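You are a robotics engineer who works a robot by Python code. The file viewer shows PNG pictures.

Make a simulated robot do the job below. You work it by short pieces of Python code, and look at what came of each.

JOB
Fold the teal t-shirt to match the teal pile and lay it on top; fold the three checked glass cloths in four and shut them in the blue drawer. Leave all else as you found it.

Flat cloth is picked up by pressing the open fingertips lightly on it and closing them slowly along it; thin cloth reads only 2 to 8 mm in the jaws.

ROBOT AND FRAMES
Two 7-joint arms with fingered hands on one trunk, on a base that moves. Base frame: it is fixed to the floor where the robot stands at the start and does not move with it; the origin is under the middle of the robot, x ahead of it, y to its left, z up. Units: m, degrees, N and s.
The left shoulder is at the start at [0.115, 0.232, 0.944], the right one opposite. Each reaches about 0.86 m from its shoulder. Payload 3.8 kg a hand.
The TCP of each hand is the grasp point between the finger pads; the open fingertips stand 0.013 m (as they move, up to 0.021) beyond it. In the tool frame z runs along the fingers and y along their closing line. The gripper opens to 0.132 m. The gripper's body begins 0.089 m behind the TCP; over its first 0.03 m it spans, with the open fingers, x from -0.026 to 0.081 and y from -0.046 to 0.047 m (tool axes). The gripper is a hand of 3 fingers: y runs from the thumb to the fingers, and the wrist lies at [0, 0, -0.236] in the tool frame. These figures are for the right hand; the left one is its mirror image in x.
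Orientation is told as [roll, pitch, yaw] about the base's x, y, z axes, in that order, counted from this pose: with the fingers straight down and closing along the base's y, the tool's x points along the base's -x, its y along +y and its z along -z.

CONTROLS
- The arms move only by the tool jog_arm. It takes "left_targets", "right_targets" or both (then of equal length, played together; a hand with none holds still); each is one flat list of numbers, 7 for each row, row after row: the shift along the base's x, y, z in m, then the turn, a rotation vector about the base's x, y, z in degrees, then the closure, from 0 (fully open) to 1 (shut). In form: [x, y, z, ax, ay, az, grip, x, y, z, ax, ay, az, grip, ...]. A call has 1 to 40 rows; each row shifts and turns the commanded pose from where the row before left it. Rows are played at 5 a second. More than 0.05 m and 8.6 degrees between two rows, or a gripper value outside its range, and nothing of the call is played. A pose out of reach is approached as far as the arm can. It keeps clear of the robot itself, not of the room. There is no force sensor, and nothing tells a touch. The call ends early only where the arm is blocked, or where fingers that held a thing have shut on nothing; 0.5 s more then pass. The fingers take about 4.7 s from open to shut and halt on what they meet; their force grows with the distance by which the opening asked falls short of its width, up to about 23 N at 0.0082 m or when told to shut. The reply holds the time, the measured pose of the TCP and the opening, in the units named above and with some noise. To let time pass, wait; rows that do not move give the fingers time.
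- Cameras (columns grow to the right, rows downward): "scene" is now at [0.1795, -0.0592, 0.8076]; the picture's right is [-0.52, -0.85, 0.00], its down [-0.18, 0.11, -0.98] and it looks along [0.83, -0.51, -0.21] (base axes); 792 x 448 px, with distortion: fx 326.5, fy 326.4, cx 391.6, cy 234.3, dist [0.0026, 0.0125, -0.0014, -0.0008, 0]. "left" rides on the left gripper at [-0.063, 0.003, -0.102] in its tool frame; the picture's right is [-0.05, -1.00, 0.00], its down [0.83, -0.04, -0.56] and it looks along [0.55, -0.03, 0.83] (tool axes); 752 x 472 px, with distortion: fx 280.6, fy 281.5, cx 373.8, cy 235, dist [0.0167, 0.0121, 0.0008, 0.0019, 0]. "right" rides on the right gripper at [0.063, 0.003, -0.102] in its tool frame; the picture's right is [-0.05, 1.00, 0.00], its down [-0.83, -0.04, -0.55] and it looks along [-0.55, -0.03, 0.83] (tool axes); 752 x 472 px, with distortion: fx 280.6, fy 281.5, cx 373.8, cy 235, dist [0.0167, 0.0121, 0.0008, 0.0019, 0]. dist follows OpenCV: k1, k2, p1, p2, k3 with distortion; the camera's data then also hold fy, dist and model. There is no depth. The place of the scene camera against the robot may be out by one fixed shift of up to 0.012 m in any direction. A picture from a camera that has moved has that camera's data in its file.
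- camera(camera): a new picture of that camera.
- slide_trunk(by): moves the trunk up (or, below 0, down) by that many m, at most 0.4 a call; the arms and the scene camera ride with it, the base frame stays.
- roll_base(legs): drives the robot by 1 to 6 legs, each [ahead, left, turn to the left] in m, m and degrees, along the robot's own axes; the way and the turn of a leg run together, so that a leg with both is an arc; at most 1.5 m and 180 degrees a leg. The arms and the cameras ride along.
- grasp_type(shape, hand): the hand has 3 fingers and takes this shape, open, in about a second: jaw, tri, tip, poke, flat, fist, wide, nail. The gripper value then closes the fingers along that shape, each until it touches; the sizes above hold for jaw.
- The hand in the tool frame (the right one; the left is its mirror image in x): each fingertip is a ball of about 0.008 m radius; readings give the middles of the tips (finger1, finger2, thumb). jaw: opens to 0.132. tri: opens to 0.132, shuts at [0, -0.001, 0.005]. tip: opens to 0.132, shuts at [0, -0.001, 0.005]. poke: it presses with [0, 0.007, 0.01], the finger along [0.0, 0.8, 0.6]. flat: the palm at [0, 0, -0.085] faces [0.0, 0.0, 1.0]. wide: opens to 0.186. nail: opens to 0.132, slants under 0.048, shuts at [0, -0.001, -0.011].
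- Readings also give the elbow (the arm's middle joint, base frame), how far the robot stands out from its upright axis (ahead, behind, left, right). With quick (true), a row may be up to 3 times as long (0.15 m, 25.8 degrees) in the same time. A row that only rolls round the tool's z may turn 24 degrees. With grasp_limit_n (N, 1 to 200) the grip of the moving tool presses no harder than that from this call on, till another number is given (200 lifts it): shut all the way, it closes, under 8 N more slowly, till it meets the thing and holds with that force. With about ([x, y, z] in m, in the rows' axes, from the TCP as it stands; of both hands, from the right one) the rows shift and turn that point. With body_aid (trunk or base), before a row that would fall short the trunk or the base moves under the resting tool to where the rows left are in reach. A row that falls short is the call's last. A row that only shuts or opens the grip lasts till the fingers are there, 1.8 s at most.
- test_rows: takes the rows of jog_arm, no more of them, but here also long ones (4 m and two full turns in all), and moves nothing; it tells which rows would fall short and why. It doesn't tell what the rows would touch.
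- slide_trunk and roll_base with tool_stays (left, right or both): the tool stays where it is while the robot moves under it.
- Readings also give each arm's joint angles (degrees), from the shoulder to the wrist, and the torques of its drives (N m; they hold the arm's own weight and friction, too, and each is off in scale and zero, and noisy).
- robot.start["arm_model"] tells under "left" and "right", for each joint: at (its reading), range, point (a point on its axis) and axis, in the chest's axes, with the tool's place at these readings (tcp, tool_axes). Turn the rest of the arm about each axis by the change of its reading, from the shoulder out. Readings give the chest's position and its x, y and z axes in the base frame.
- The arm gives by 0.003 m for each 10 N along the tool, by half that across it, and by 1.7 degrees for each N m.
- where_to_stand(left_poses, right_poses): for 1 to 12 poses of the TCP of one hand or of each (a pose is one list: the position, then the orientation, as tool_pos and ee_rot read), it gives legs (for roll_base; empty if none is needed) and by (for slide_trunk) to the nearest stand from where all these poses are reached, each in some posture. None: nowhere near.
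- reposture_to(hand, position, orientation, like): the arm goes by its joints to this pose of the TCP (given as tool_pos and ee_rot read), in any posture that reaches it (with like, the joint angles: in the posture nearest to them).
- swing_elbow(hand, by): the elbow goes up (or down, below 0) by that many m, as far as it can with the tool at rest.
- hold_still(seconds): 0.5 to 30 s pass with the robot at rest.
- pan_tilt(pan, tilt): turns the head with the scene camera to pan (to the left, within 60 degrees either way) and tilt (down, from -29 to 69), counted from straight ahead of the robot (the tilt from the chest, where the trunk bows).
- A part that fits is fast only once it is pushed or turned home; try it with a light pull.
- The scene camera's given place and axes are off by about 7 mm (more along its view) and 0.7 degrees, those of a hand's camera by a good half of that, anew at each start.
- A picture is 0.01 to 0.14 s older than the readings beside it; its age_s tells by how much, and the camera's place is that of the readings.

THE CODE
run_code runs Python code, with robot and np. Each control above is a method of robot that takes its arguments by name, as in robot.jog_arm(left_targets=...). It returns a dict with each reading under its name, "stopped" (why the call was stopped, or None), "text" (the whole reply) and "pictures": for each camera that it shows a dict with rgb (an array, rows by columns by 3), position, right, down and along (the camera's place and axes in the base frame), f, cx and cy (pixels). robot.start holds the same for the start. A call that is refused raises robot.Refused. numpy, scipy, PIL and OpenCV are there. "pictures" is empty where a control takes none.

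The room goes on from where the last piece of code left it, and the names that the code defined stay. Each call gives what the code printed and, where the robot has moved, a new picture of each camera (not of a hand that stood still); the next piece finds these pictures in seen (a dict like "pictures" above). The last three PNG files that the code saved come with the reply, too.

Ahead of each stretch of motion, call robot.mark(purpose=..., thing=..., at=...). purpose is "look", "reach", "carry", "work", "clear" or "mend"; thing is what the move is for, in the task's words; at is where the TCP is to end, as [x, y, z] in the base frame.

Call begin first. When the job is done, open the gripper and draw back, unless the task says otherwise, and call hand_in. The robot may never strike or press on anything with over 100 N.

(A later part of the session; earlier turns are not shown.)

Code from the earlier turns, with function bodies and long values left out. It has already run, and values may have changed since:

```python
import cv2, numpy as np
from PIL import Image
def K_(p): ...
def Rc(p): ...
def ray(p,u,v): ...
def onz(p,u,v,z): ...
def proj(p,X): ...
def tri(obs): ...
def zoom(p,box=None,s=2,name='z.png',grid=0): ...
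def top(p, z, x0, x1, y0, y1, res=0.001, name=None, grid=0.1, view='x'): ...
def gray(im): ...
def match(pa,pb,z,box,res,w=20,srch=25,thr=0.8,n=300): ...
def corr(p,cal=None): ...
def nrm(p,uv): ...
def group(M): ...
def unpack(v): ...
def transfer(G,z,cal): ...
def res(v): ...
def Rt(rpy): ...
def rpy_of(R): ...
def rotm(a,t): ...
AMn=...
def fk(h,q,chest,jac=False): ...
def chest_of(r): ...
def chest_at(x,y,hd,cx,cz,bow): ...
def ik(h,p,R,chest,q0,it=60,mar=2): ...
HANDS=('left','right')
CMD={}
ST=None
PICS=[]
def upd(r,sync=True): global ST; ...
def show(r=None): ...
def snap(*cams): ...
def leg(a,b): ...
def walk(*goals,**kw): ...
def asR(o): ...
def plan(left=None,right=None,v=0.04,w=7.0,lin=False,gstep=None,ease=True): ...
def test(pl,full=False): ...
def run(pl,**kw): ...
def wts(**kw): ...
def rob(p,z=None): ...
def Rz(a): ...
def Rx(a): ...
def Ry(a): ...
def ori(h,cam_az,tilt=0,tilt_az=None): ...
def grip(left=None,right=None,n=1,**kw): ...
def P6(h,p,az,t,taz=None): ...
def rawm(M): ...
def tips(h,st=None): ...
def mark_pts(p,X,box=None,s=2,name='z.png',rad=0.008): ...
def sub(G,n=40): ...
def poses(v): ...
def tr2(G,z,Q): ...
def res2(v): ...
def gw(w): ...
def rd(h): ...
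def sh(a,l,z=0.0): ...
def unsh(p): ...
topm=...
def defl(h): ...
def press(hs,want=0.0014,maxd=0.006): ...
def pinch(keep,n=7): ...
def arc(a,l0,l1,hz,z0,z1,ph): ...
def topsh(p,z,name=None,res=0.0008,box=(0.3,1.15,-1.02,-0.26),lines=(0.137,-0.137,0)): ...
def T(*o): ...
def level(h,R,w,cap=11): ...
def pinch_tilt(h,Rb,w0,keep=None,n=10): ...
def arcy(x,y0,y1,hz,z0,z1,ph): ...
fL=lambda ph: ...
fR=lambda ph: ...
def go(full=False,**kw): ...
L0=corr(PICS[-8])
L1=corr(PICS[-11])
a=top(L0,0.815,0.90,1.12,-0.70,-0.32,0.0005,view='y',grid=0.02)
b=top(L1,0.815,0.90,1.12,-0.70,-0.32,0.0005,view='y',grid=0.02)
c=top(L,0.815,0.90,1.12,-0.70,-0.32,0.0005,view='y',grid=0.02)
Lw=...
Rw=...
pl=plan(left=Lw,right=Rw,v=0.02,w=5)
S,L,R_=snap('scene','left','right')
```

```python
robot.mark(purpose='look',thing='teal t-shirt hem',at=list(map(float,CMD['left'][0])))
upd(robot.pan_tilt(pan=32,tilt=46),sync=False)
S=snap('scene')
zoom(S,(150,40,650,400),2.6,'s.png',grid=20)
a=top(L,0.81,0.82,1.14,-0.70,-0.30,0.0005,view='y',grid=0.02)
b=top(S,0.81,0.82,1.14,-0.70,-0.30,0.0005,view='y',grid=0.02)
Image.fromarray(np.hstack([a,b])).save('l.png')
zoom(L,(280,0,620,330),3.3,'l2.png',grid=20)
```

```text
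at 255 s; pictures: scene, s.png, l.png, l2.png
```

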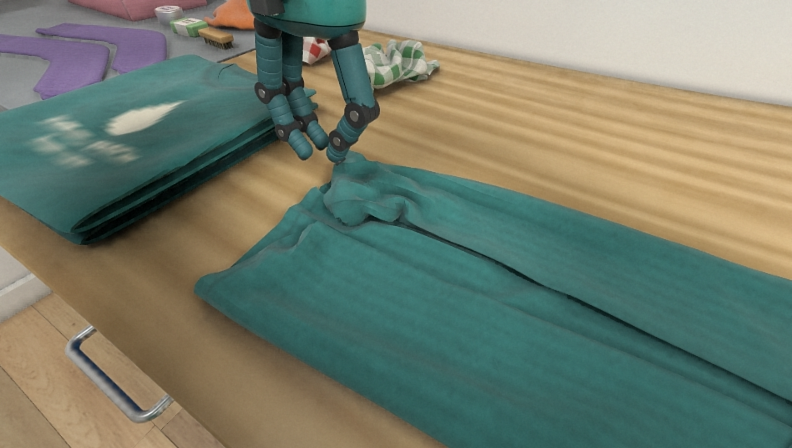

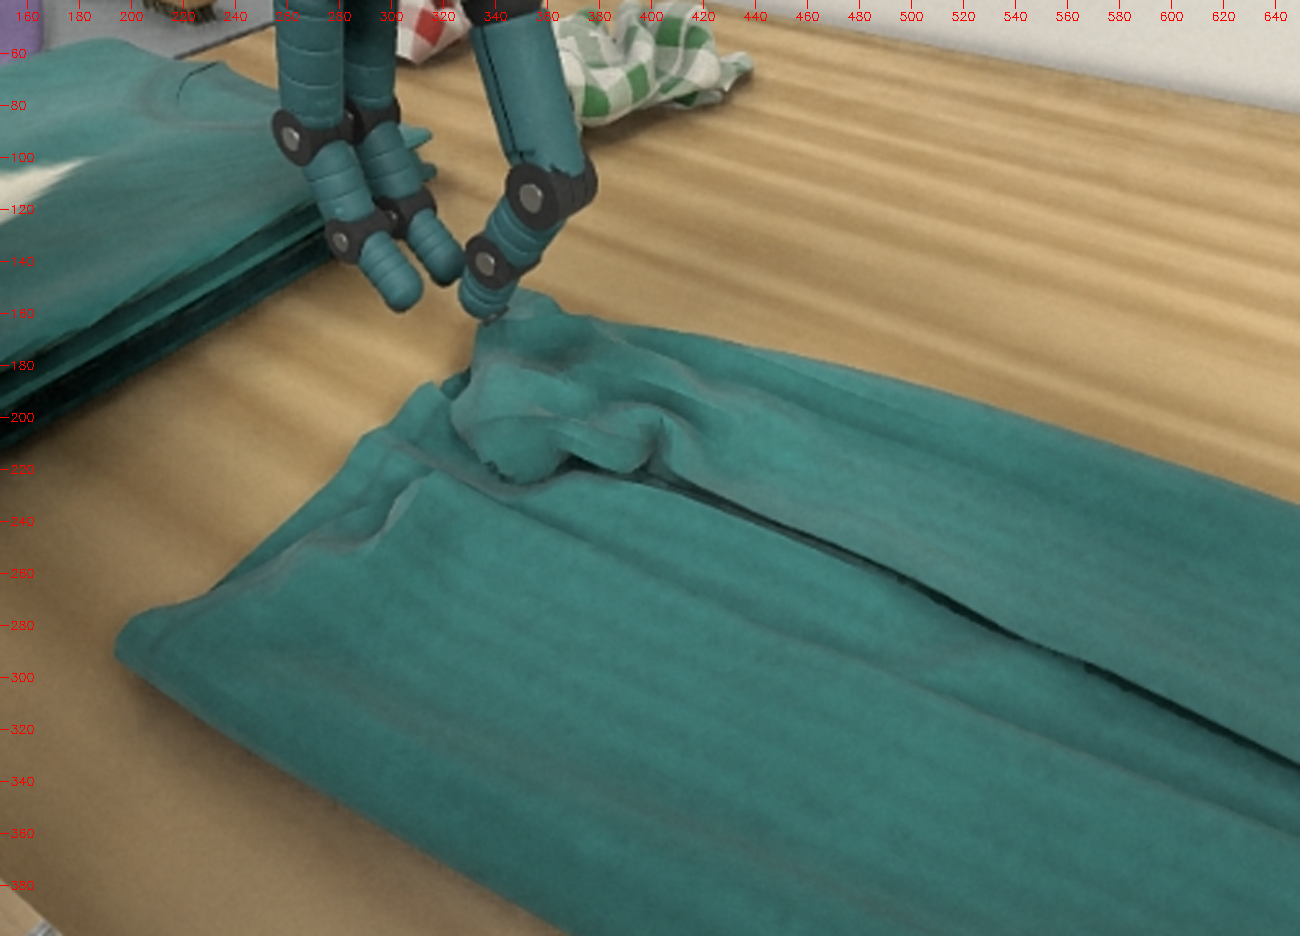

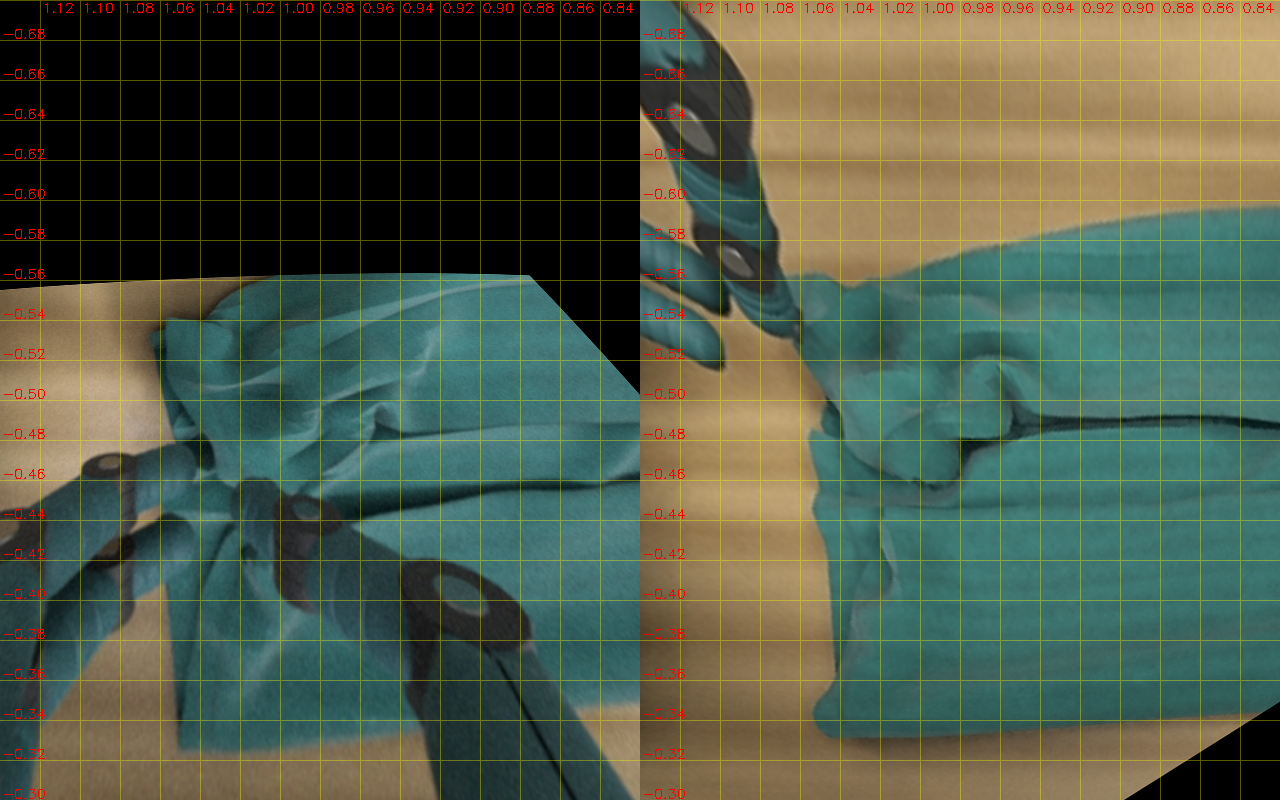

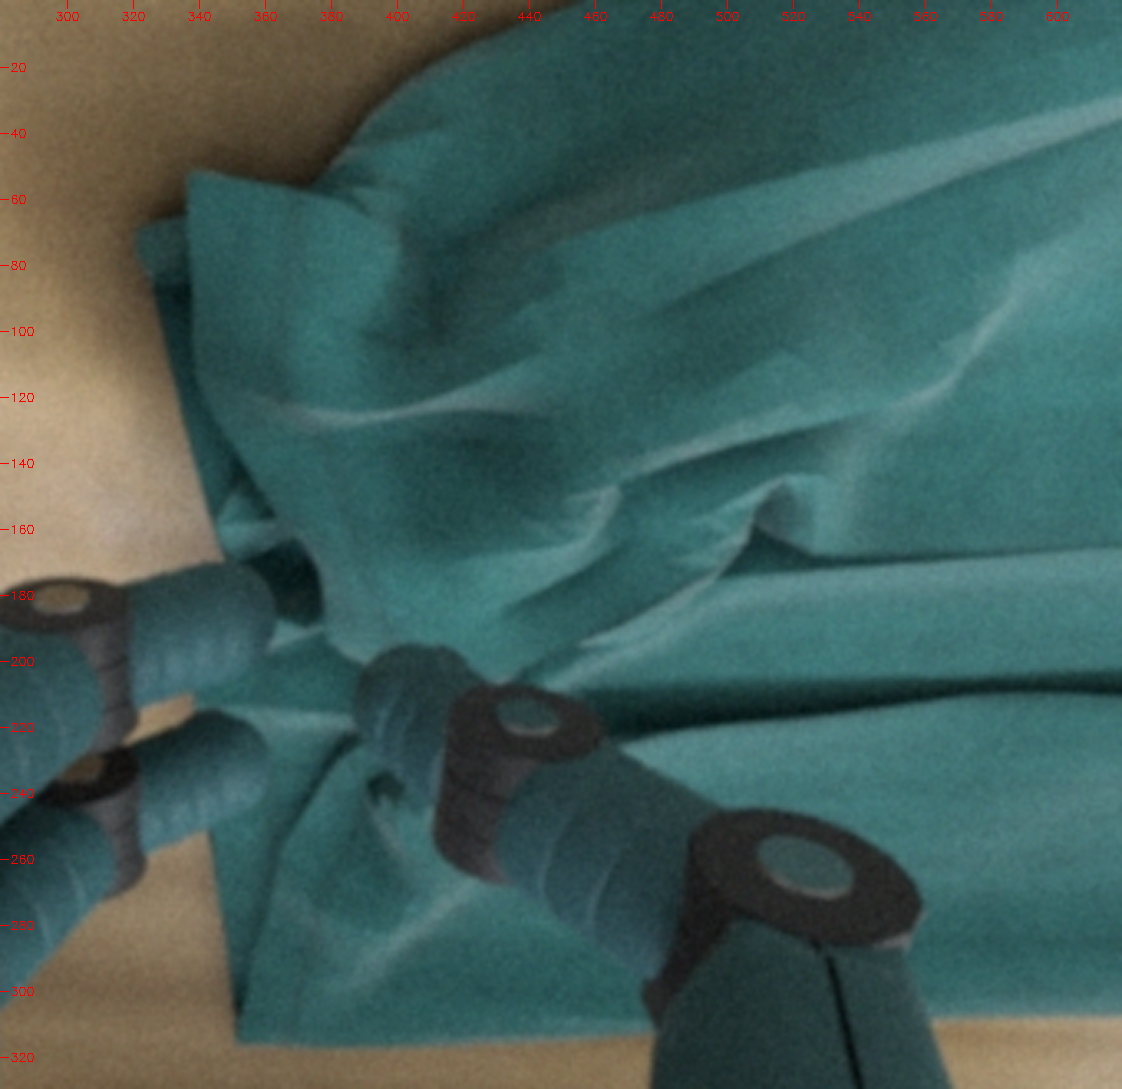

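```python
print(AMn['left']['rng'].tolist(),AMn['right']['rng'].tolist())
def ikm(h,p,R,base,q0=None,ch=(-0.018,1.182,7.6)):
    c=chest_at(*base,*ch);q0=ST[h+'_joint angles'] if q0 is None else q0
    best=None
    for mar in(20,12,6,2):
        q,e,a,pts=ik(h,np.array(p,float),R,c,q0,it=120,mar=mar)
        if e<0.002 and a<0.6: return mar,q,pts
    return 0,q,pts
def opt(base,L_,R__,ch=(-0.018,1.182,7.6)):
    o=[]
    for h,(p,az,t,ta) in(('left',L_),('right',R__)):
        m,q,pts=ikm(h,p,ori(h,az,t,ta),base,ch=ch);o.append('%s m%d %s'%(h[0],m,np.round(q).astype(int).tolist()))
    return ' | '.join(o)
for base in[(0.7946,-0.11,-90),(0.93,-0.05,-90),(1.0,-0.03,-90),(0.85,-0.07,-65),(0.80,-0.08,-60)]:
    for azl,azr in[(-90,-90),(0,0),(0,-90),(180,180)]:
        print('hem',base,azl,azr,opt(base,((1.03,-0.36,0.815),azl,0,None),((1.03,-0.56,0.815),azr,0,None)))
for base in[(0.60,-0.05,-90),(0.5,-0.02,-90),(0.4,0.0,-90),(0.3,0.0,-70),(0.2,-0.03,-60)]:
    for azl,azr in[(-90,-90),(0,0),(180,180)]:
        print('collar',base,azl,azr,opt(base,((0.43,-0.385,0.82),azl,0,None),((0.43,-0.565,0.82),azr,0,None)))
for base in[(1.25,-0.06,-90),(1.31,0.0,-90)]:
    for azl,azr in[(-90,-90),(180,180),(0,0)]:
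        print('pile',base,azl,azr,opt(base,((1.40,-0.62,0.85),azl,15,-90),((1.23,-0.62,0.85),azr,15,-90)))
```

```text
[[-66.0, 170.0], [-23.0, 147.0], [-147.0, 147.0], [2.0, 144.0], [-164.0, 164.0], [-115.0, 115.0], [-172.0, 172.0]] [[-66.0, 170.0], [-23.0, 147.0], [-147.0, 147.0], [2.0, 144.0], [-164.0, 164.0], [-115.0, 115.0], [-172.0, 172.0]]
hem (0.7946, -0.11, -90) -90 -90 l m2 [41, 70, -59, 140, -119, 85, -13] | r m0 [97, -21, -90, 18, -82, 72, -33]
hem (0.7946, -0.11, -90) 0 0 l m2 [34, 67, -50, 140, -120, 91, 74] | r m0 [92, -18, -74, 22, -101, 77, -120]
hem (0.7946, -0.11, -90) 0 -90 l m2 [34, 67, -50, 140, -120, 91, 74] | r m0 [97, -21, -90, 18, -82, 72, -33]
hem (0.7946, -0.11, -90) 180 180 l m2 [48, 72, -66, 140, -118, 81, -101] | r m0 [97, -21, -90, 18, -82, 72, 57]
hem (0.93, -0.05, -90) -90 -90 l m20 [57, 43, -65, 123, -118, 95, -4] | r m20 [85, -2, -67, 36, -109, 82, -37]
hem (0.93, -0.05, -90) 0 0 l m20 [57, 43, -65, 123, -118, 95, 86] | r m20 [87, -1, -73, 36, -102, 80, -126]
hem (0.93, -0.05, -90) 0 -90 l m20 [57, 43, -65, 123, -118, 95, 86] | r m20 [85, -2, -67, 36, -109, 82, -37]
hem (0.93, -0.05, -90) 180 180 l m20 [63, 45, -72, 123, -115, 89, -91] | r m20 [83, -3, -62, 36, -114, 84, 52]
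hem (1.0, -0.03, -90) -90 -90 l m20 [64, 31, -68, 112, -117, 95, -1] | r m20 [81, 10, -66, 48, -109, 84, -38]
hem (1.0, -0.03, -90) 0 0 l m20 [64, 31, -68, 112, -117, 95, 88] | r m20 [83, 11, -73, 49, -103, 81, -127]
hem (1.0, -0.03, -90) 0 -90 l m20 [64, 31, -68, 112, -117, 95, 88] | r m20 [81, 10, -66, 48, -109, 84, -38]
hem (1.0, -0.03, -90) 180 180 l m20 [69, 33, -73, 112, -114, 90, -89] | r m20 [79, 9, -61, 48, -114, 86, 51]
hem (0.85, -0.07, -65) -90 -90 l m20 [64, 33, -68, 111, -116, 94, -28] | r m20 [73, 23, -62, 66, -112, 87, -11]
hem (0.85, -0.07, -65) 0 0 l m20 [63, 32, -67, 111, -117, 95, 61] | r m20 [77, 25, -70, 66, -106, 83, -99]
hem (0.85, -0.07, -65) 0 -90 l m20 [63, 32, -67, 111, -117, 95, 61] | r m20 [73, 23, -62, 66, -112, 87, -11]
hem (0.85, -0.07, -65) 180 180 l m20 [70, 35, -75, 112, -112, 88, -115] | r m20 [72, 22, -59, 66, -115, 89, 78]
hem (0.8, -0.08, -60) -90 -90 l m20 [64, 36, -67, 110, -115, 92, -37] | r m20 [74, 21, -62, 62, -112, 87, -8]
hem (0.8, -0.08, -60) 0 0 l m20 [62, 35, -64, 110, -117, 95, 51] | r m20 [78, 23, -69, 62, -106, 83, -97]
hem (0.8, -0.08, -60) 0 -90 l m20 [62, 35, -64, 110, -117, 95, 51] | r m20 [74, 21, -62, 62, -112, 87, -8]
hem (0.8, -0.08, -60) 180 180 l m20 [70, 38, -74, 110, -111, 86, -125] | r m20 [73, 21, -59, 62, -115, 88, 81]
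collar (0.6, -0.05, -90) -90 -90 l m20 [79, -2, -72, 74, -114, 90, -1] | r m20 [67, 41, -59, 79, -110, 87, -42]
collar (0.6, -0.05, -90) 0 0 l m20 [76, -3, -69, 74, -118, 93, 87] | r m20 [71, 43, -67, 80, -104, 82, -130]
collar (0.6, -0.05, -90) 180 180 l m20 [83, -1, -76, 74, -109, 86, -90] | r m20 [65, 40, -56, 79, -112, 89, 47]
collar (0.5, -0.02, -90) -90 -90 l m20 [73, 15, -70, 90, -115, 92, -4] | r m20 [76, 25, -64, 61, -109, 85, -41]
collar (0.5, -0.02, -90) 0 0 l m20 [71, 14, -67, 90, -117, 95, 85] | r m20 [79, 26, -70, 61, -103, 82, -130]
collar (0.5, -0.02, -90) 180 180 l m20 [76, 16, -74, 90, -111, 88, -92] | r m20 [74, 24, -59, 61, -113, 88, 48]
collar (0.4, 0.0, -90) -90 -90 l m20 [66, 30, -65, 101, -115, 94, -11] | r m20 [86, 1, -65, 24, -106, 80, -51]
collar (0.4, 0.0, -90) 0 0 l m20 [65, 29, -64, 101, -116, 95, 79] | r m20 [87, 2, -71, 25, -100, 79, -141]
collar (0.4, 0.0, -90) 180 180 l m20 [71, 32, -71, 101, -111, 88, -98] | r m20 [85, 1, -60, 24, -111, 81, 38]
collar (0.3, 0.0, -70) -90 -90 l m20 [70, 24, -67, 91, -114, 92, -32] | r m20 [78, 20, -62, 47, -109, 84, -29]
collar (0.3, 0.0, -70) 0 0 l m20 [68, 22, -63, 91, -117, 95, 56] | r m20 [81, 21, -69, 47, -103, 81, -119]
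collar (0.3, 0.0, -70) 180 180 l m20 [75, 25, -73, 91, -109, 86, -120] | r m20 [77, 19, -59, 47, -112, 86, 60]
collar (0.2, -0.03, -60) -90 -90 l m20 [70, 28, -66, 92, -113, 91, -46] | r m20 [79, 18, -62, 45, -110, 84, -20]
collar (0.2, -0.03, -60) 0 0 l m20 [66, 26, -61, 92, -117, 95, 42] | r m20 [81, 20, -68, 45, -104, 81, -110]
collar (0.2, -0.03, -60) 180 180 l m20 [75, 30, -73, 92, -108, 85, -134] | r m20 [78, 18, -59, 45, -113, 85, 69]
pile (1.25, -0.06, -90) -90 -90 l m20 [68, 41, -59, 85, -121, 81, -36] | r m20 [77, 24, -65, 73, -122, 82, -28]
pile (1.25, -0.06, -90) 180 180 l m20 [73, 44, -68, 85, -115, 76, -123] | r m20 [73, 22, -59, 72, -127, 85, 60]
pile (1.25, -0.06, -90) 0 0 l m20 [63, 38, -51, 85, -126, 86, 51] | r m20 [84, 26, -77, 73, -113, 74, -114]
pile (1.31, 0.0, -90) -90 -90 l m20 [76, 26, -60, 60, -120, 78, -43] | r m20 [78, 25, -62, 59, -119, 77, -42]
pile (1.31, 0.0, -90) 180 180 l m20 [80, 28, -69, 60, -113, 74, -131] | r m20 [75, 24, -57, 59, -124, 80, 46]
pile (1.31, 0.0, -90) 0 0 l m20 [73, 24, -53, 60, -127, 81, 44] | r m20 [83, 28, -74, 59, -110, 71, -130]
at 255 s; pictures: none, as the robot has not moved
```

```python
T((L,338,52),(S,348,151));T((L,352,315),(S,194,290))
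robot.mark(purpose='reach',thing='teal t-shirt hem corners',at=[1.02,-0.365,0.815])
walk((0.95,-0.05,-90),tool_stays='left')
show()
pl=plan(left=[((1.02,-0.368,0.865),ori('left',-90,4),gw(0.044))],right=[((0.88,-0.50,0.885),ori('right',-90,-5)),((1.025,-0.54,0.872),ori('right',-90,0),gw(0.046))],v=0.04)
r=test(pl,True)
```

```text
[ 1.054 -0.543  0.823] sh [ 0.6875 -0.0796] [[2.1, -1.8], [-1.0, -0.1]]
[ 1.0483 -0.3319  0.812 ] sh [0.683  0.1315] [[1.8, -1.8], [-3.1, -1.1]]
left [1.0374, -0.4841, 0.8705] [0.0, 4.1, -89.7] w 0.0122 q [69.9, 37.9, -59.8, 95.1, -104.1, 96.2, -22.7] elb [1.2991, -0.358, 1.091]
right [0.7394, -0.3102, 0.8746] [0.4, -22.1, 90.1] w 0.0166 q [53.5, 60.5, -54.0, 123.8, -87.4, 100.0, -17.9] elb [0.471, -0.2711, 1.09]
t 258.7 base [0.9427, -0.0503, -90.0] out [0.53, 0.28, 0.42, 0.54] chest [0.9462, -0.0309, 1.1825] bow 7.3 trunk [-0.48, 0.001]
11 rows; every row is in reach
left fingertips at the last pose, as now bent (base frame): [[1.033, -0.381, 0.861], [1.034, -0.357, 0.859], [1.006, -0.369, 0.861]]
right fingertips at the last pose, as now bent (base frame): [[1.009, -0.552, 0.867], [1.009, -0.528, 0.867], [1.042, -0.54, 0.868]]
at 259 s; pictures: scene, right
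```

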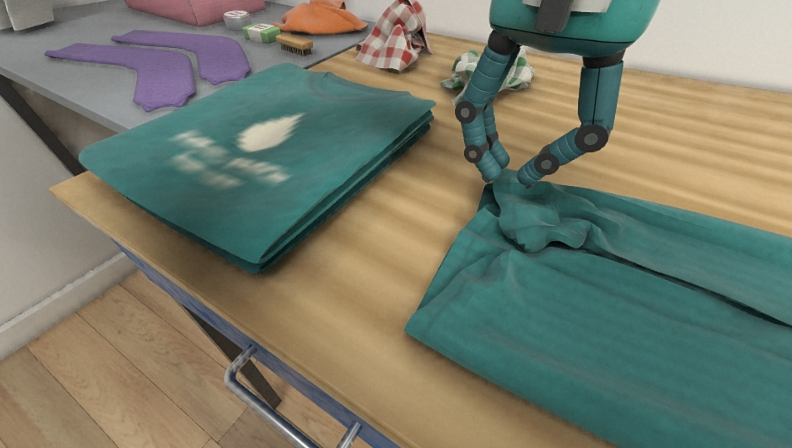

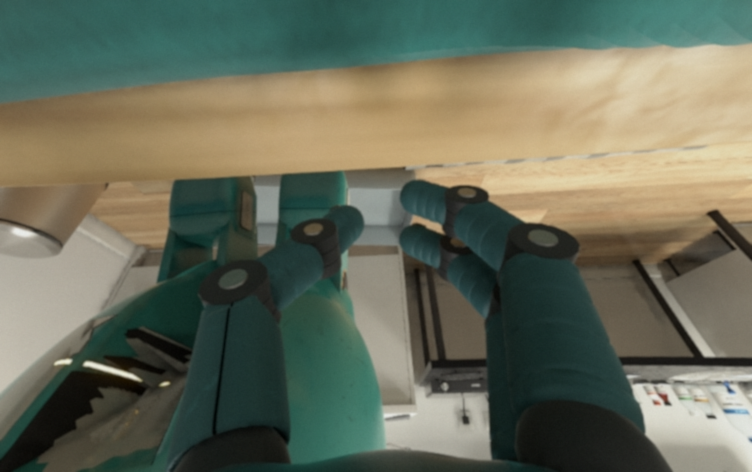

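```python
run(pl)
S,L,R_=snap('scene','left','right')
box=(0.92,1.10,-0.62,-0.30)
a=topm(L,0.81,box,0.0004,tips('left'));b=topm(R_,0.818,box,0.0004,tips('right'));c=topm(S,0.812,box,0.0004)
Image.fromarray(np.hstack([a,b,c])).save('l.png')
show()
```

```text
left [1.0199, -0.3682, 0.8649] [0.2, -3.9, -90.2] w 0.0445 q [64.5, 39.7, -64.3, 125.2, -114.6, 99.1, 2.3] elb [1.3161, -0.341, 1.066]
right [1.0252, -0.5392, 0.871] [0.3, -0.2, 90.2] w 0.0452 q [85.6, 9.5, -66.9, 58.2, -105.6, 89.2, -26.4] elb [0.7719, -0.3831, 1.121]
t 261.4 base [0.9427, -0.0503, -90.0] out [0.58, 0.28, 0.43, 0.31] chest [0.9456, -0.0316, 1.1822] bow 7.4 trunk [-0.48, 0.001]
at 261 s; pictures: scene, right, left, l.png
```

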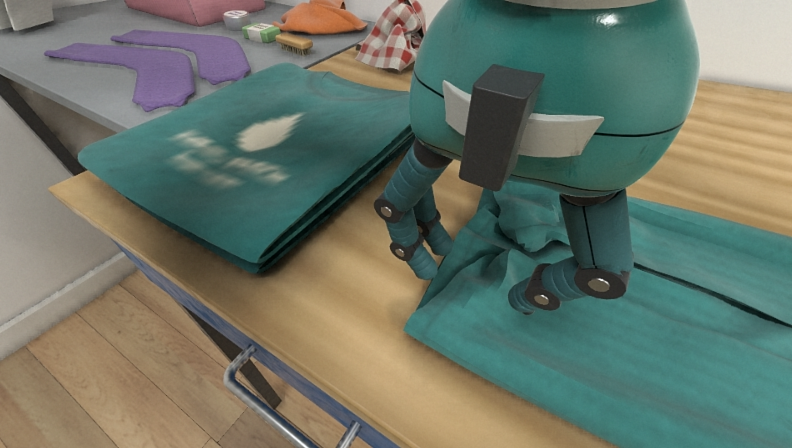

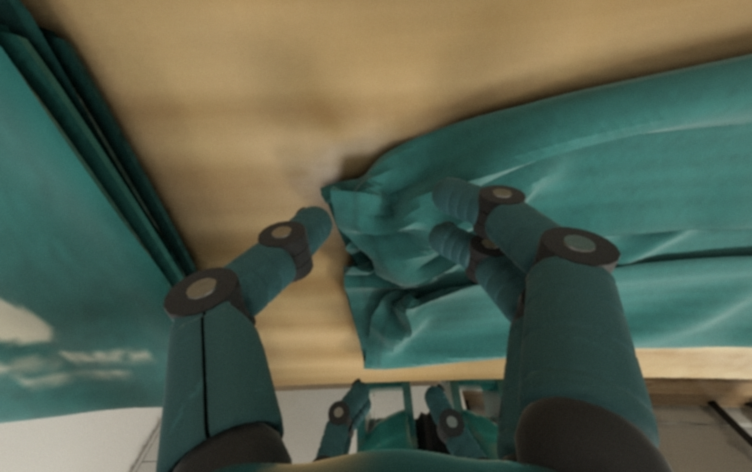

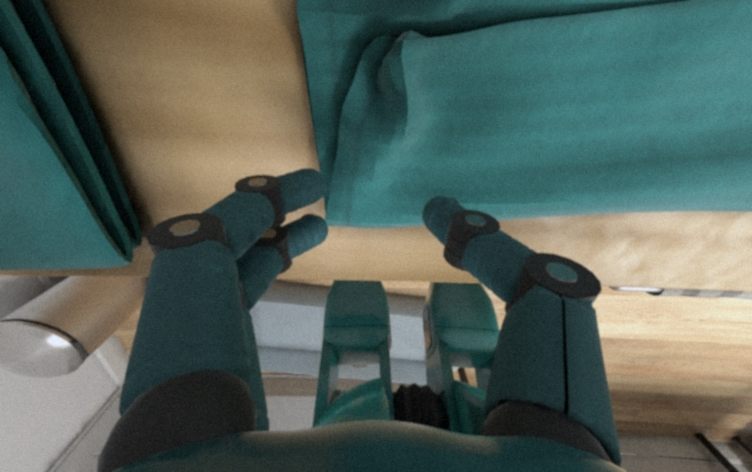

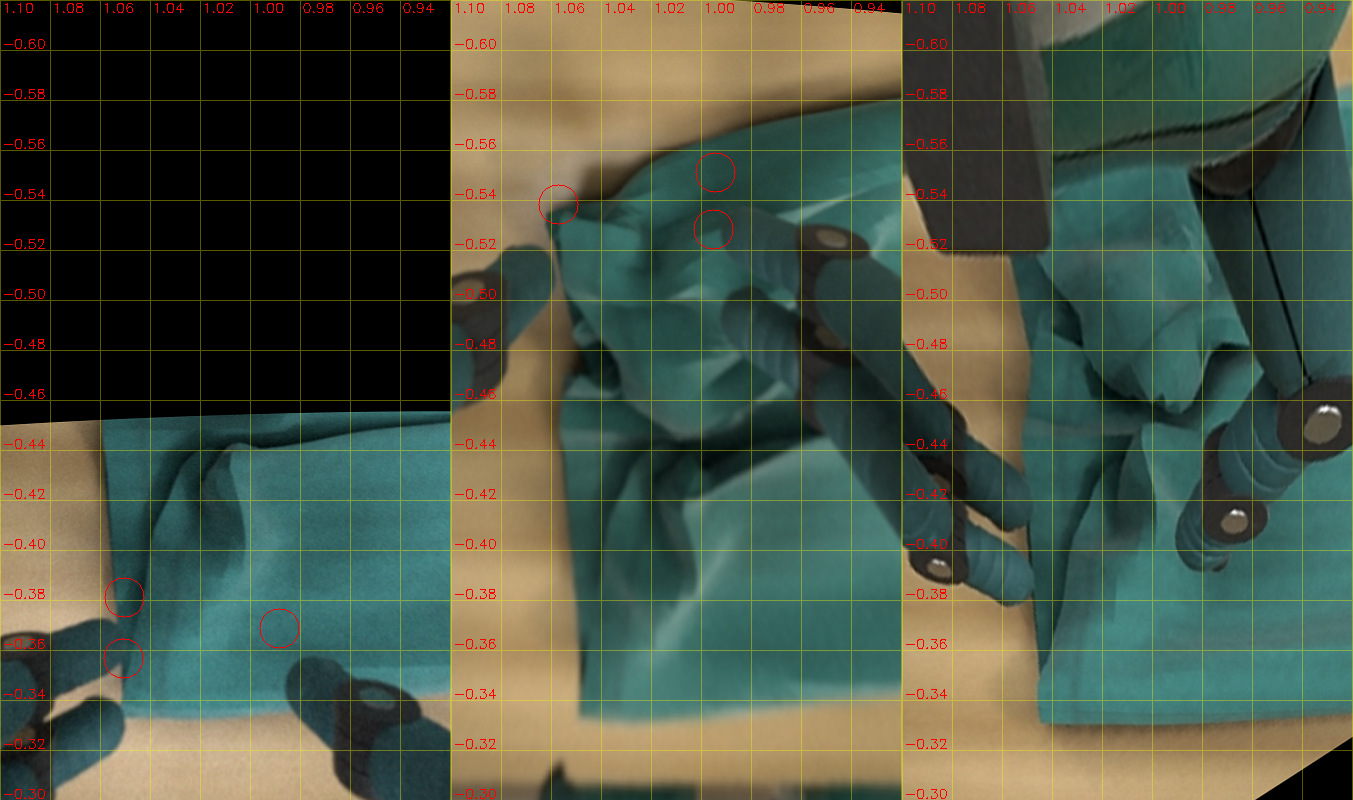

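```python
ok=go(left=[((1.008,-0.365,0.835),ori('left',-90,2),gw(0.040)),((1.008,-0.365,0.8175),)],right=[((1.0145,-0.523,0.845),ori('right',-90,-2),gw(0.041)),((1.0145,-0.523,0.821),)],v=[0.02,0.008])
press(HANDS,want=0.0018,maxd=0.009)
L,R_=snap('left','right')
zoom(L,(220,60,540,330),3,'l.png');zoom(R_,(220,60,540,330),3,'r.png')
```

```text
defl {'left': (np.float64(0.8175), np.float64(-0.0001)), 'right': (np.float64(0.821), np.float64(-0.0001))}
defl {'left': (np.float64(0.815), np.float64(0.0015)), 'right': (np.float64(0.8185), np.float64(0.0002))}
defl {'left': (np.float64(0.815), np.float64(0.0015)), 'right': (np.float64(0.816), np.float64(0.0015))}
at 265 s; pictures: scene, right, left, l.png, r.png
```

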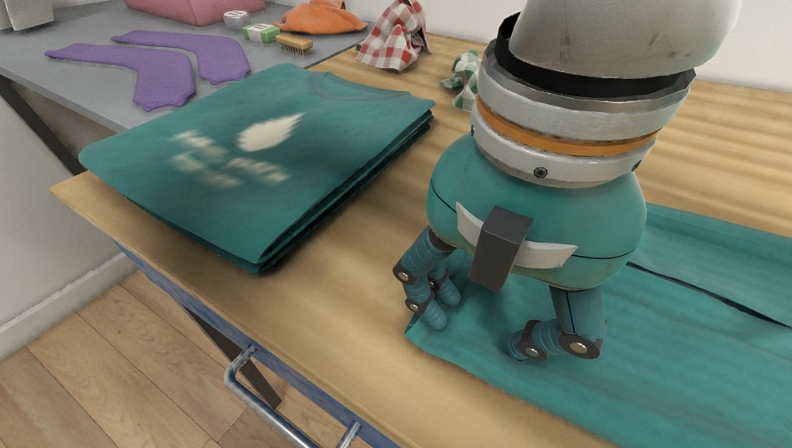

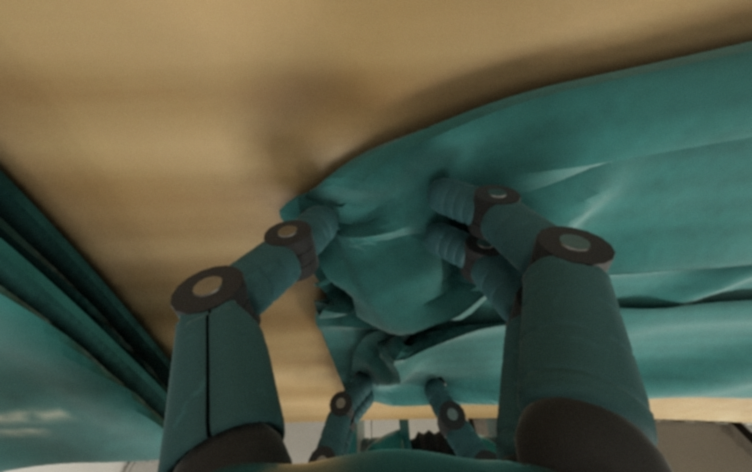

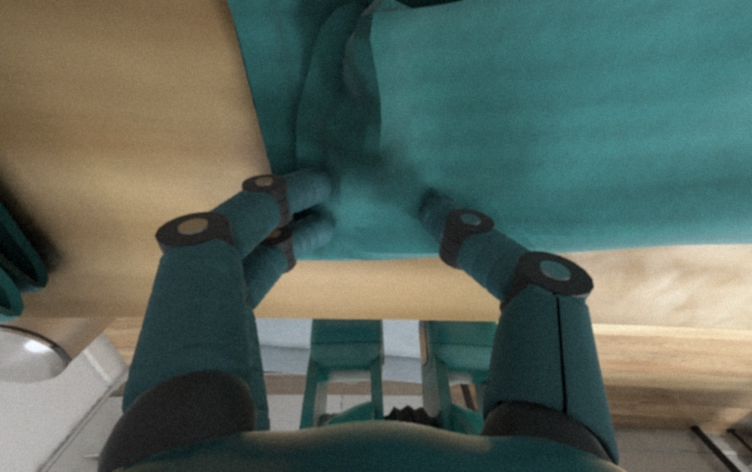

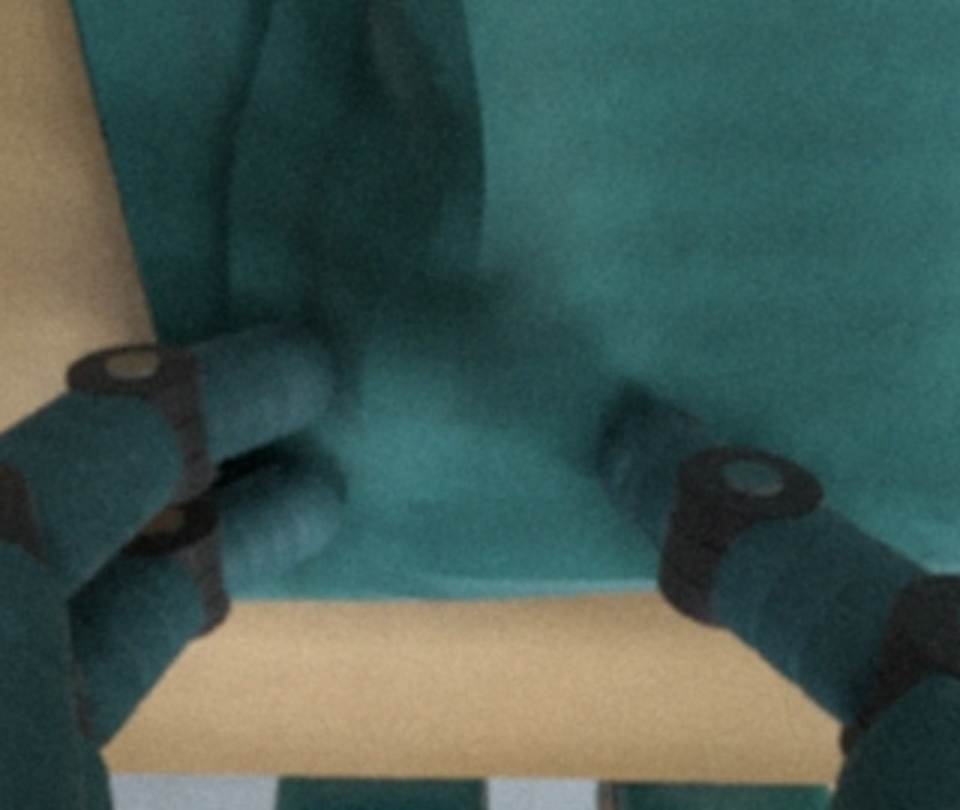

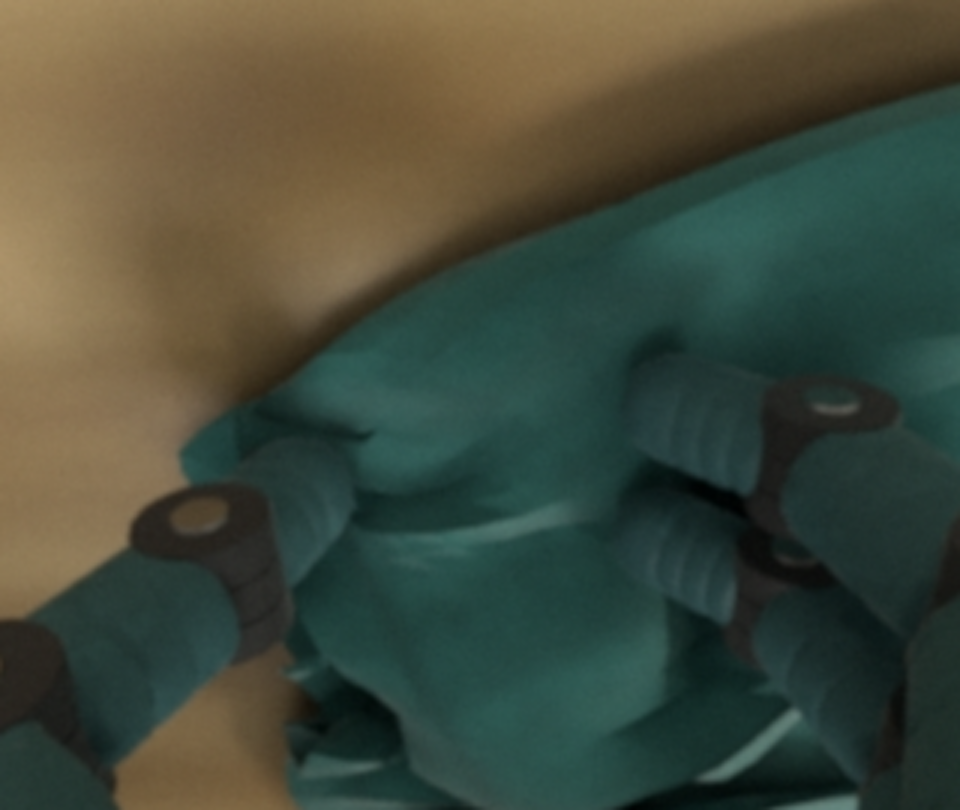

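```python
pinch(dict(left='thumb',right='fingers'),n=8)
robot.mark(purpose='work',thing='teal t-shirt: fold hem to shoulders',at=[0.43,-0.385,0.83])
pl_,pr_=CMD['left'][0],CMD['right'][0]
ok=go(left=[((pl_[0],-0.370,0.835),),((pl_[0]-0.003,-0.378,0.85),)],right=[((pl_[0],-0.535,0.836),),((pl_[0]-0.003,-0.578,0.851),ori('right',-90,0))],v=0.012)
S,L,R_=snap('scene','left','right')
rd('left');rd('right')
```

```text
left cmd [ 0.991 -0.365  0.815] meas [0.9911, -0.3651, 0.8158] [-0.2, -2.1, -90.2] w 0.0116 tq [8.28, 2.41, 5.57, 1.39, 0.1, -0.24, 0.04] tips [[-0.0126, 0.011, 0.0043], [0.0116, 0.0107, 0.0036], [0.0003, -0.0071, 0.0011]]
right cmd [ 0.9958 -0.523   0.816 ] meas [0.996, -0.5229, 0.8165] [-0.1, -1.8, 90.2] w 0.0082 tq [18.33, 2.76, 3.69, 2.02, -0.23, 0.28, 0.13] tips [[0.0118, 0.0094, 0.0027], [-0.0124, 0.0086, 0.0032], [-0.0005, -0.0058, -0.0004]]
left cmd [ 0.988 -0.378  0.85 ] meas [0.9877, -0.3778, 0.8497] [-0.2, -2.1, -90.2] w 0.0101 tq [10.05, 2.74, 6.62, 1.78, 0.11, 0.01, 0.0] tips [[-0.0115, 0.01, 0.0034], [0.0123, 0.0094, 0.0041], [0.0003, -0.0071, 0.0011]]
right cmd [ 0.988 -0.578  0.851] meas [0.9887, -0.5782, 0.8508] [0.1, 0.0, 90.1] w 0.0072 tq [20.66, 4.18, 3.84, 2.37, -0.25, -0.16, 0.14] tips [[0.0128, 0.009, 0.004], [-0.0124, 0.0086, 0.0032], [-0.0001, -0.0037, 0.0002]]
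at 270 s; pictures: scene, right, left
```

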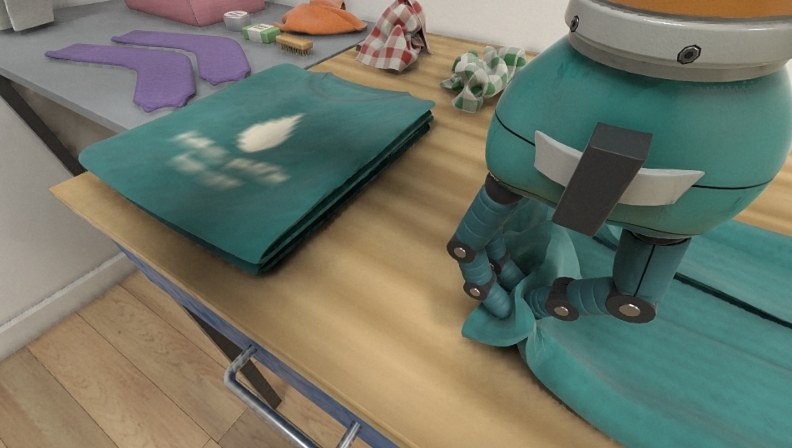

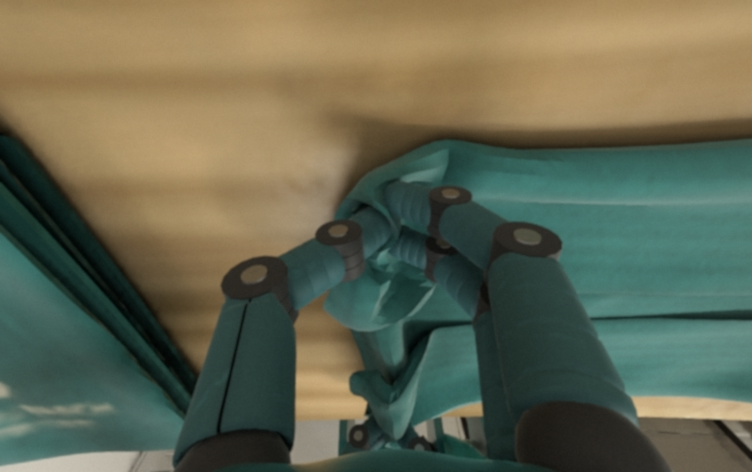

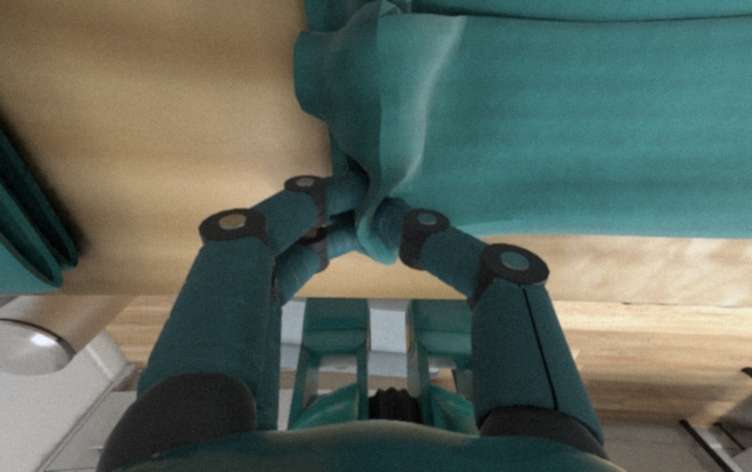

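```python
ok=go(left=[((0.965,-0.378,0.91),),((0.92,-0.378,0.97),)],right=[((0.965,-0.582,0.91),),((0.92,-0.585,0.97),)],v=0.025)
upd(robot.pan_tilt(pan=-8,tilt=48),sync=False)
S,L,R_=snap('scene','left','right')
zoom(S,None,1.7,'s.png');zoom(R_,(200,60,600,472),2.4,'r.png');zoom(L,(200,0,600,400),2.4,'l.png')
rd('left');rd('right')
```

```text
left cmd [ 0.92  -0.378  0.97 ] meas [0.9204, -0.3781, 0.9699] [0.2, -1.9, -90.1] w 0.0092 tq [10.42, 3.16, 7.48, 0.25, 0.12, -0.02, 0.0] tips [[-0.0115, 0.01, 0.0034], [0.0123, 0.0094, 0.0041], [0.0001, -0.0079, 0.0016]]
right cmd [ 0.92  -0.585  0.97 ] meas [0.9202, -0.5851, 0.9698] [-0.1, -0.1, 90.1] w 0.0059 tq [21.47, 4.4, 4.83, 1.35, -0.25, -0.09, 0.1] tips [[0.0128, 0.009, 0.004], [-0.0124, 0.0086, 0.0032], [-0.0006, -0.0037, 0.0017]]
at 276 s; pictures: scene, right, left, s.png, r.png, l.png
```

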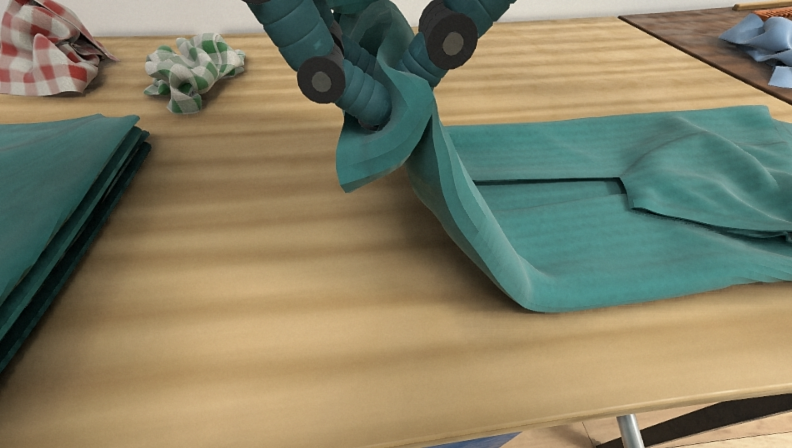

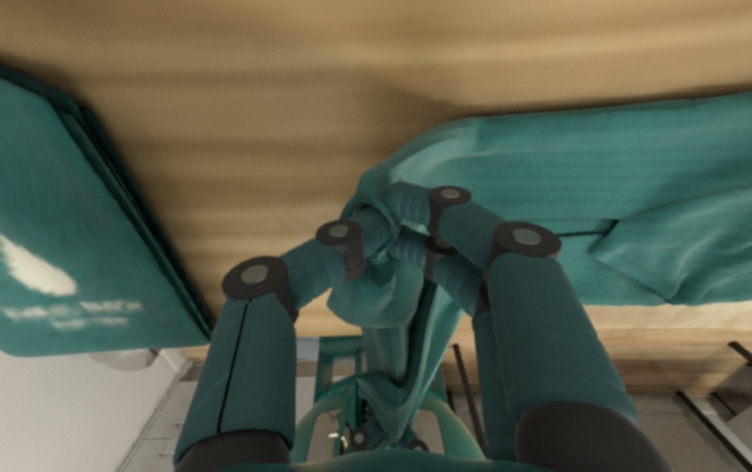

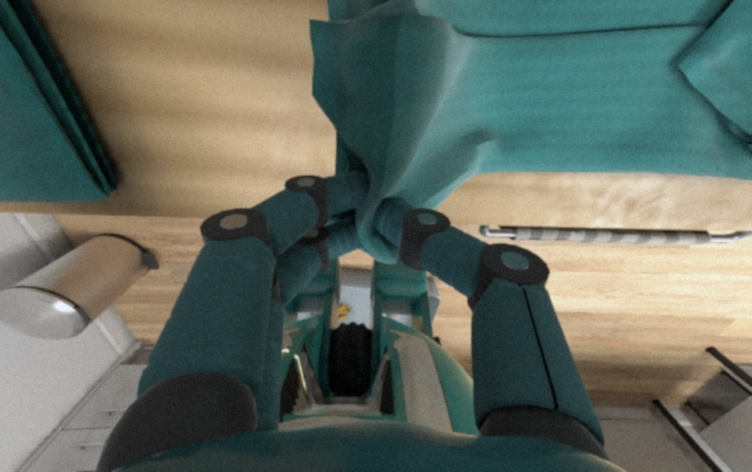

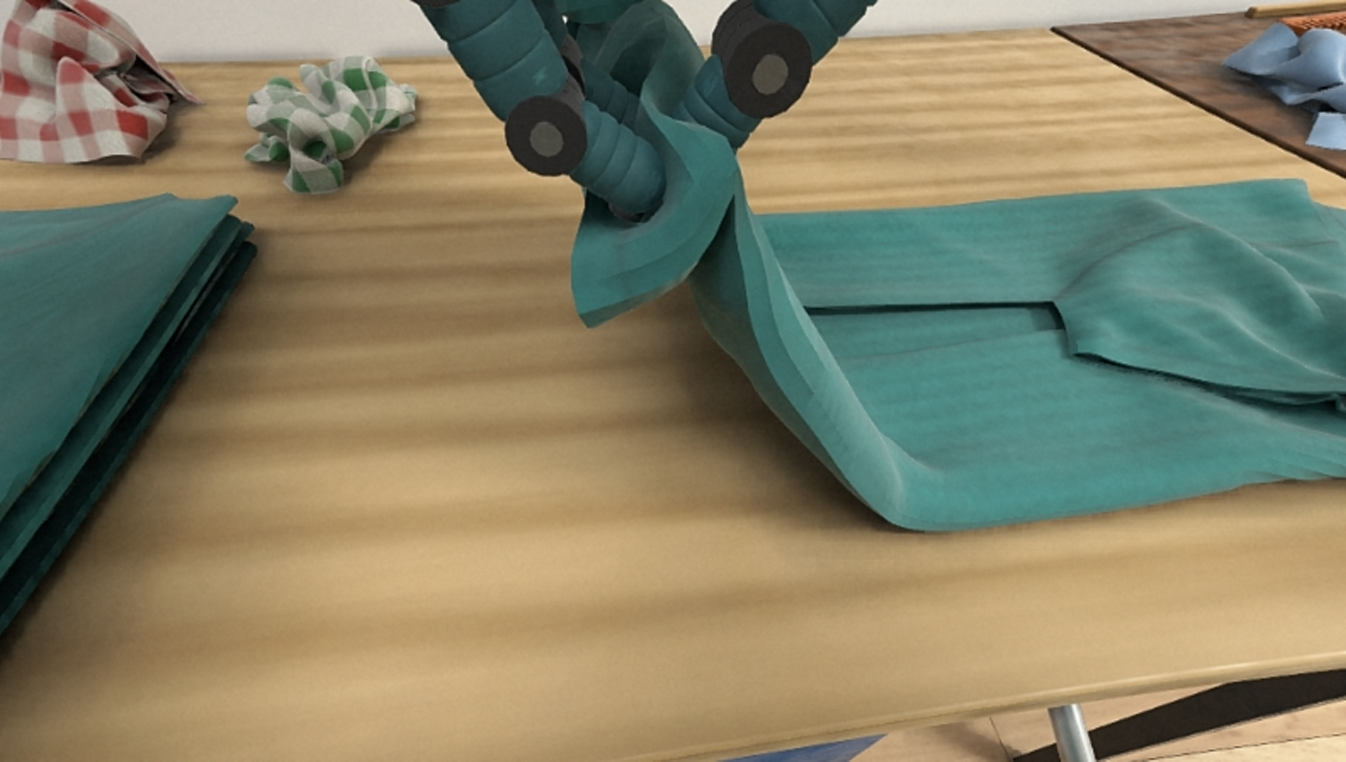

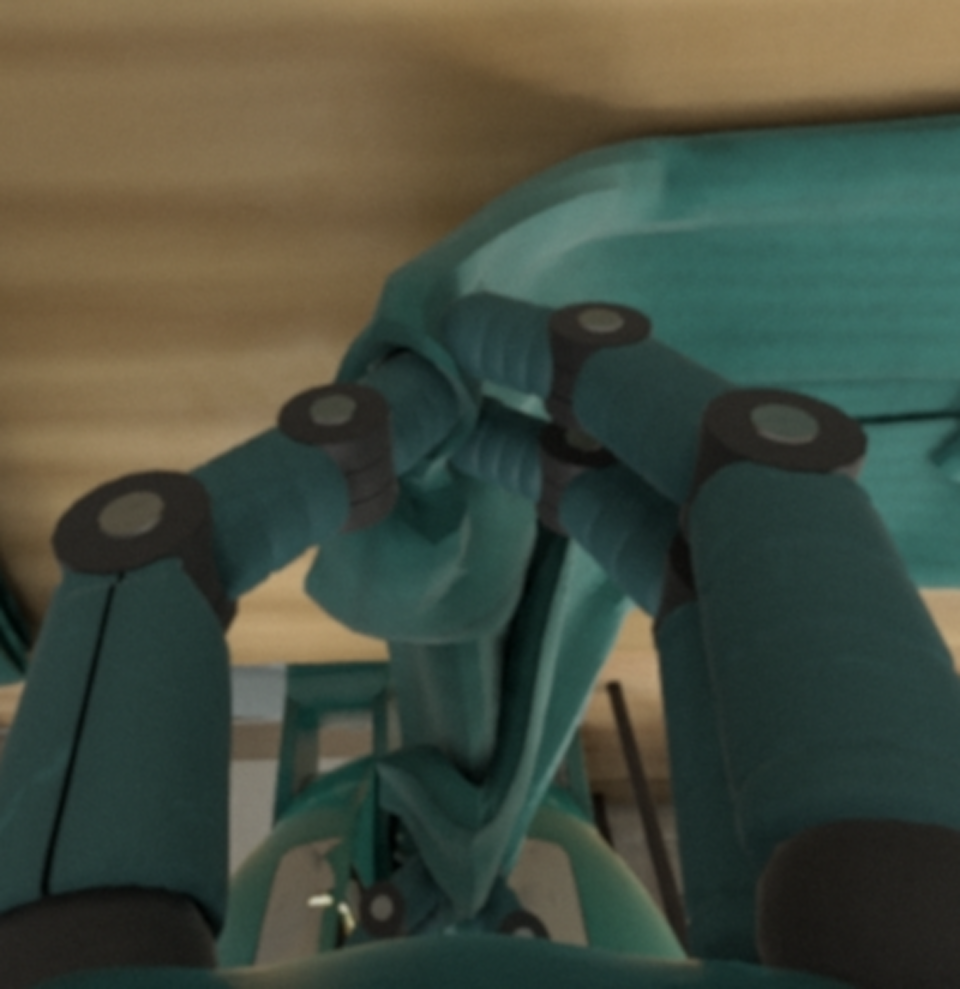

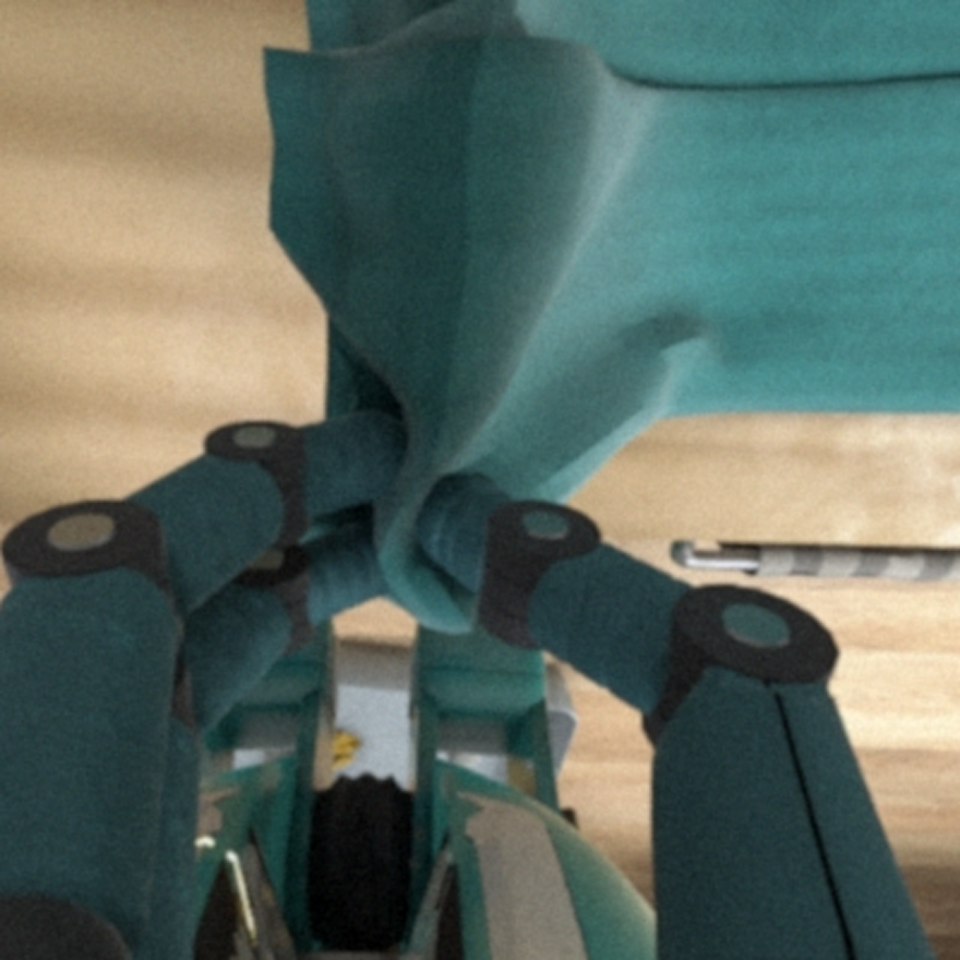

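```python
a=top(S,0.812,0.33,0.95,-0.68,-0.28,0.0008,view='y',grid=0.05)
b=top(R_,0.812,0.33,0.95,-0.68,-0.28,0.0008,view='y',grid=0.05)
Image.fromarray(np.vstack([a,b])).save('s.png')
print(onz(S,530,310,0.805),onz(S,768,106,0.812),onz(S,620,178,0.815))
```

```text
[ 0.8115 -0.3482  0.805 ] [ 0.3911 -0.5875  0.812 ] [ 0.6645 -0.4745  0.815 ]
at 276 s; pictures: s.png
```

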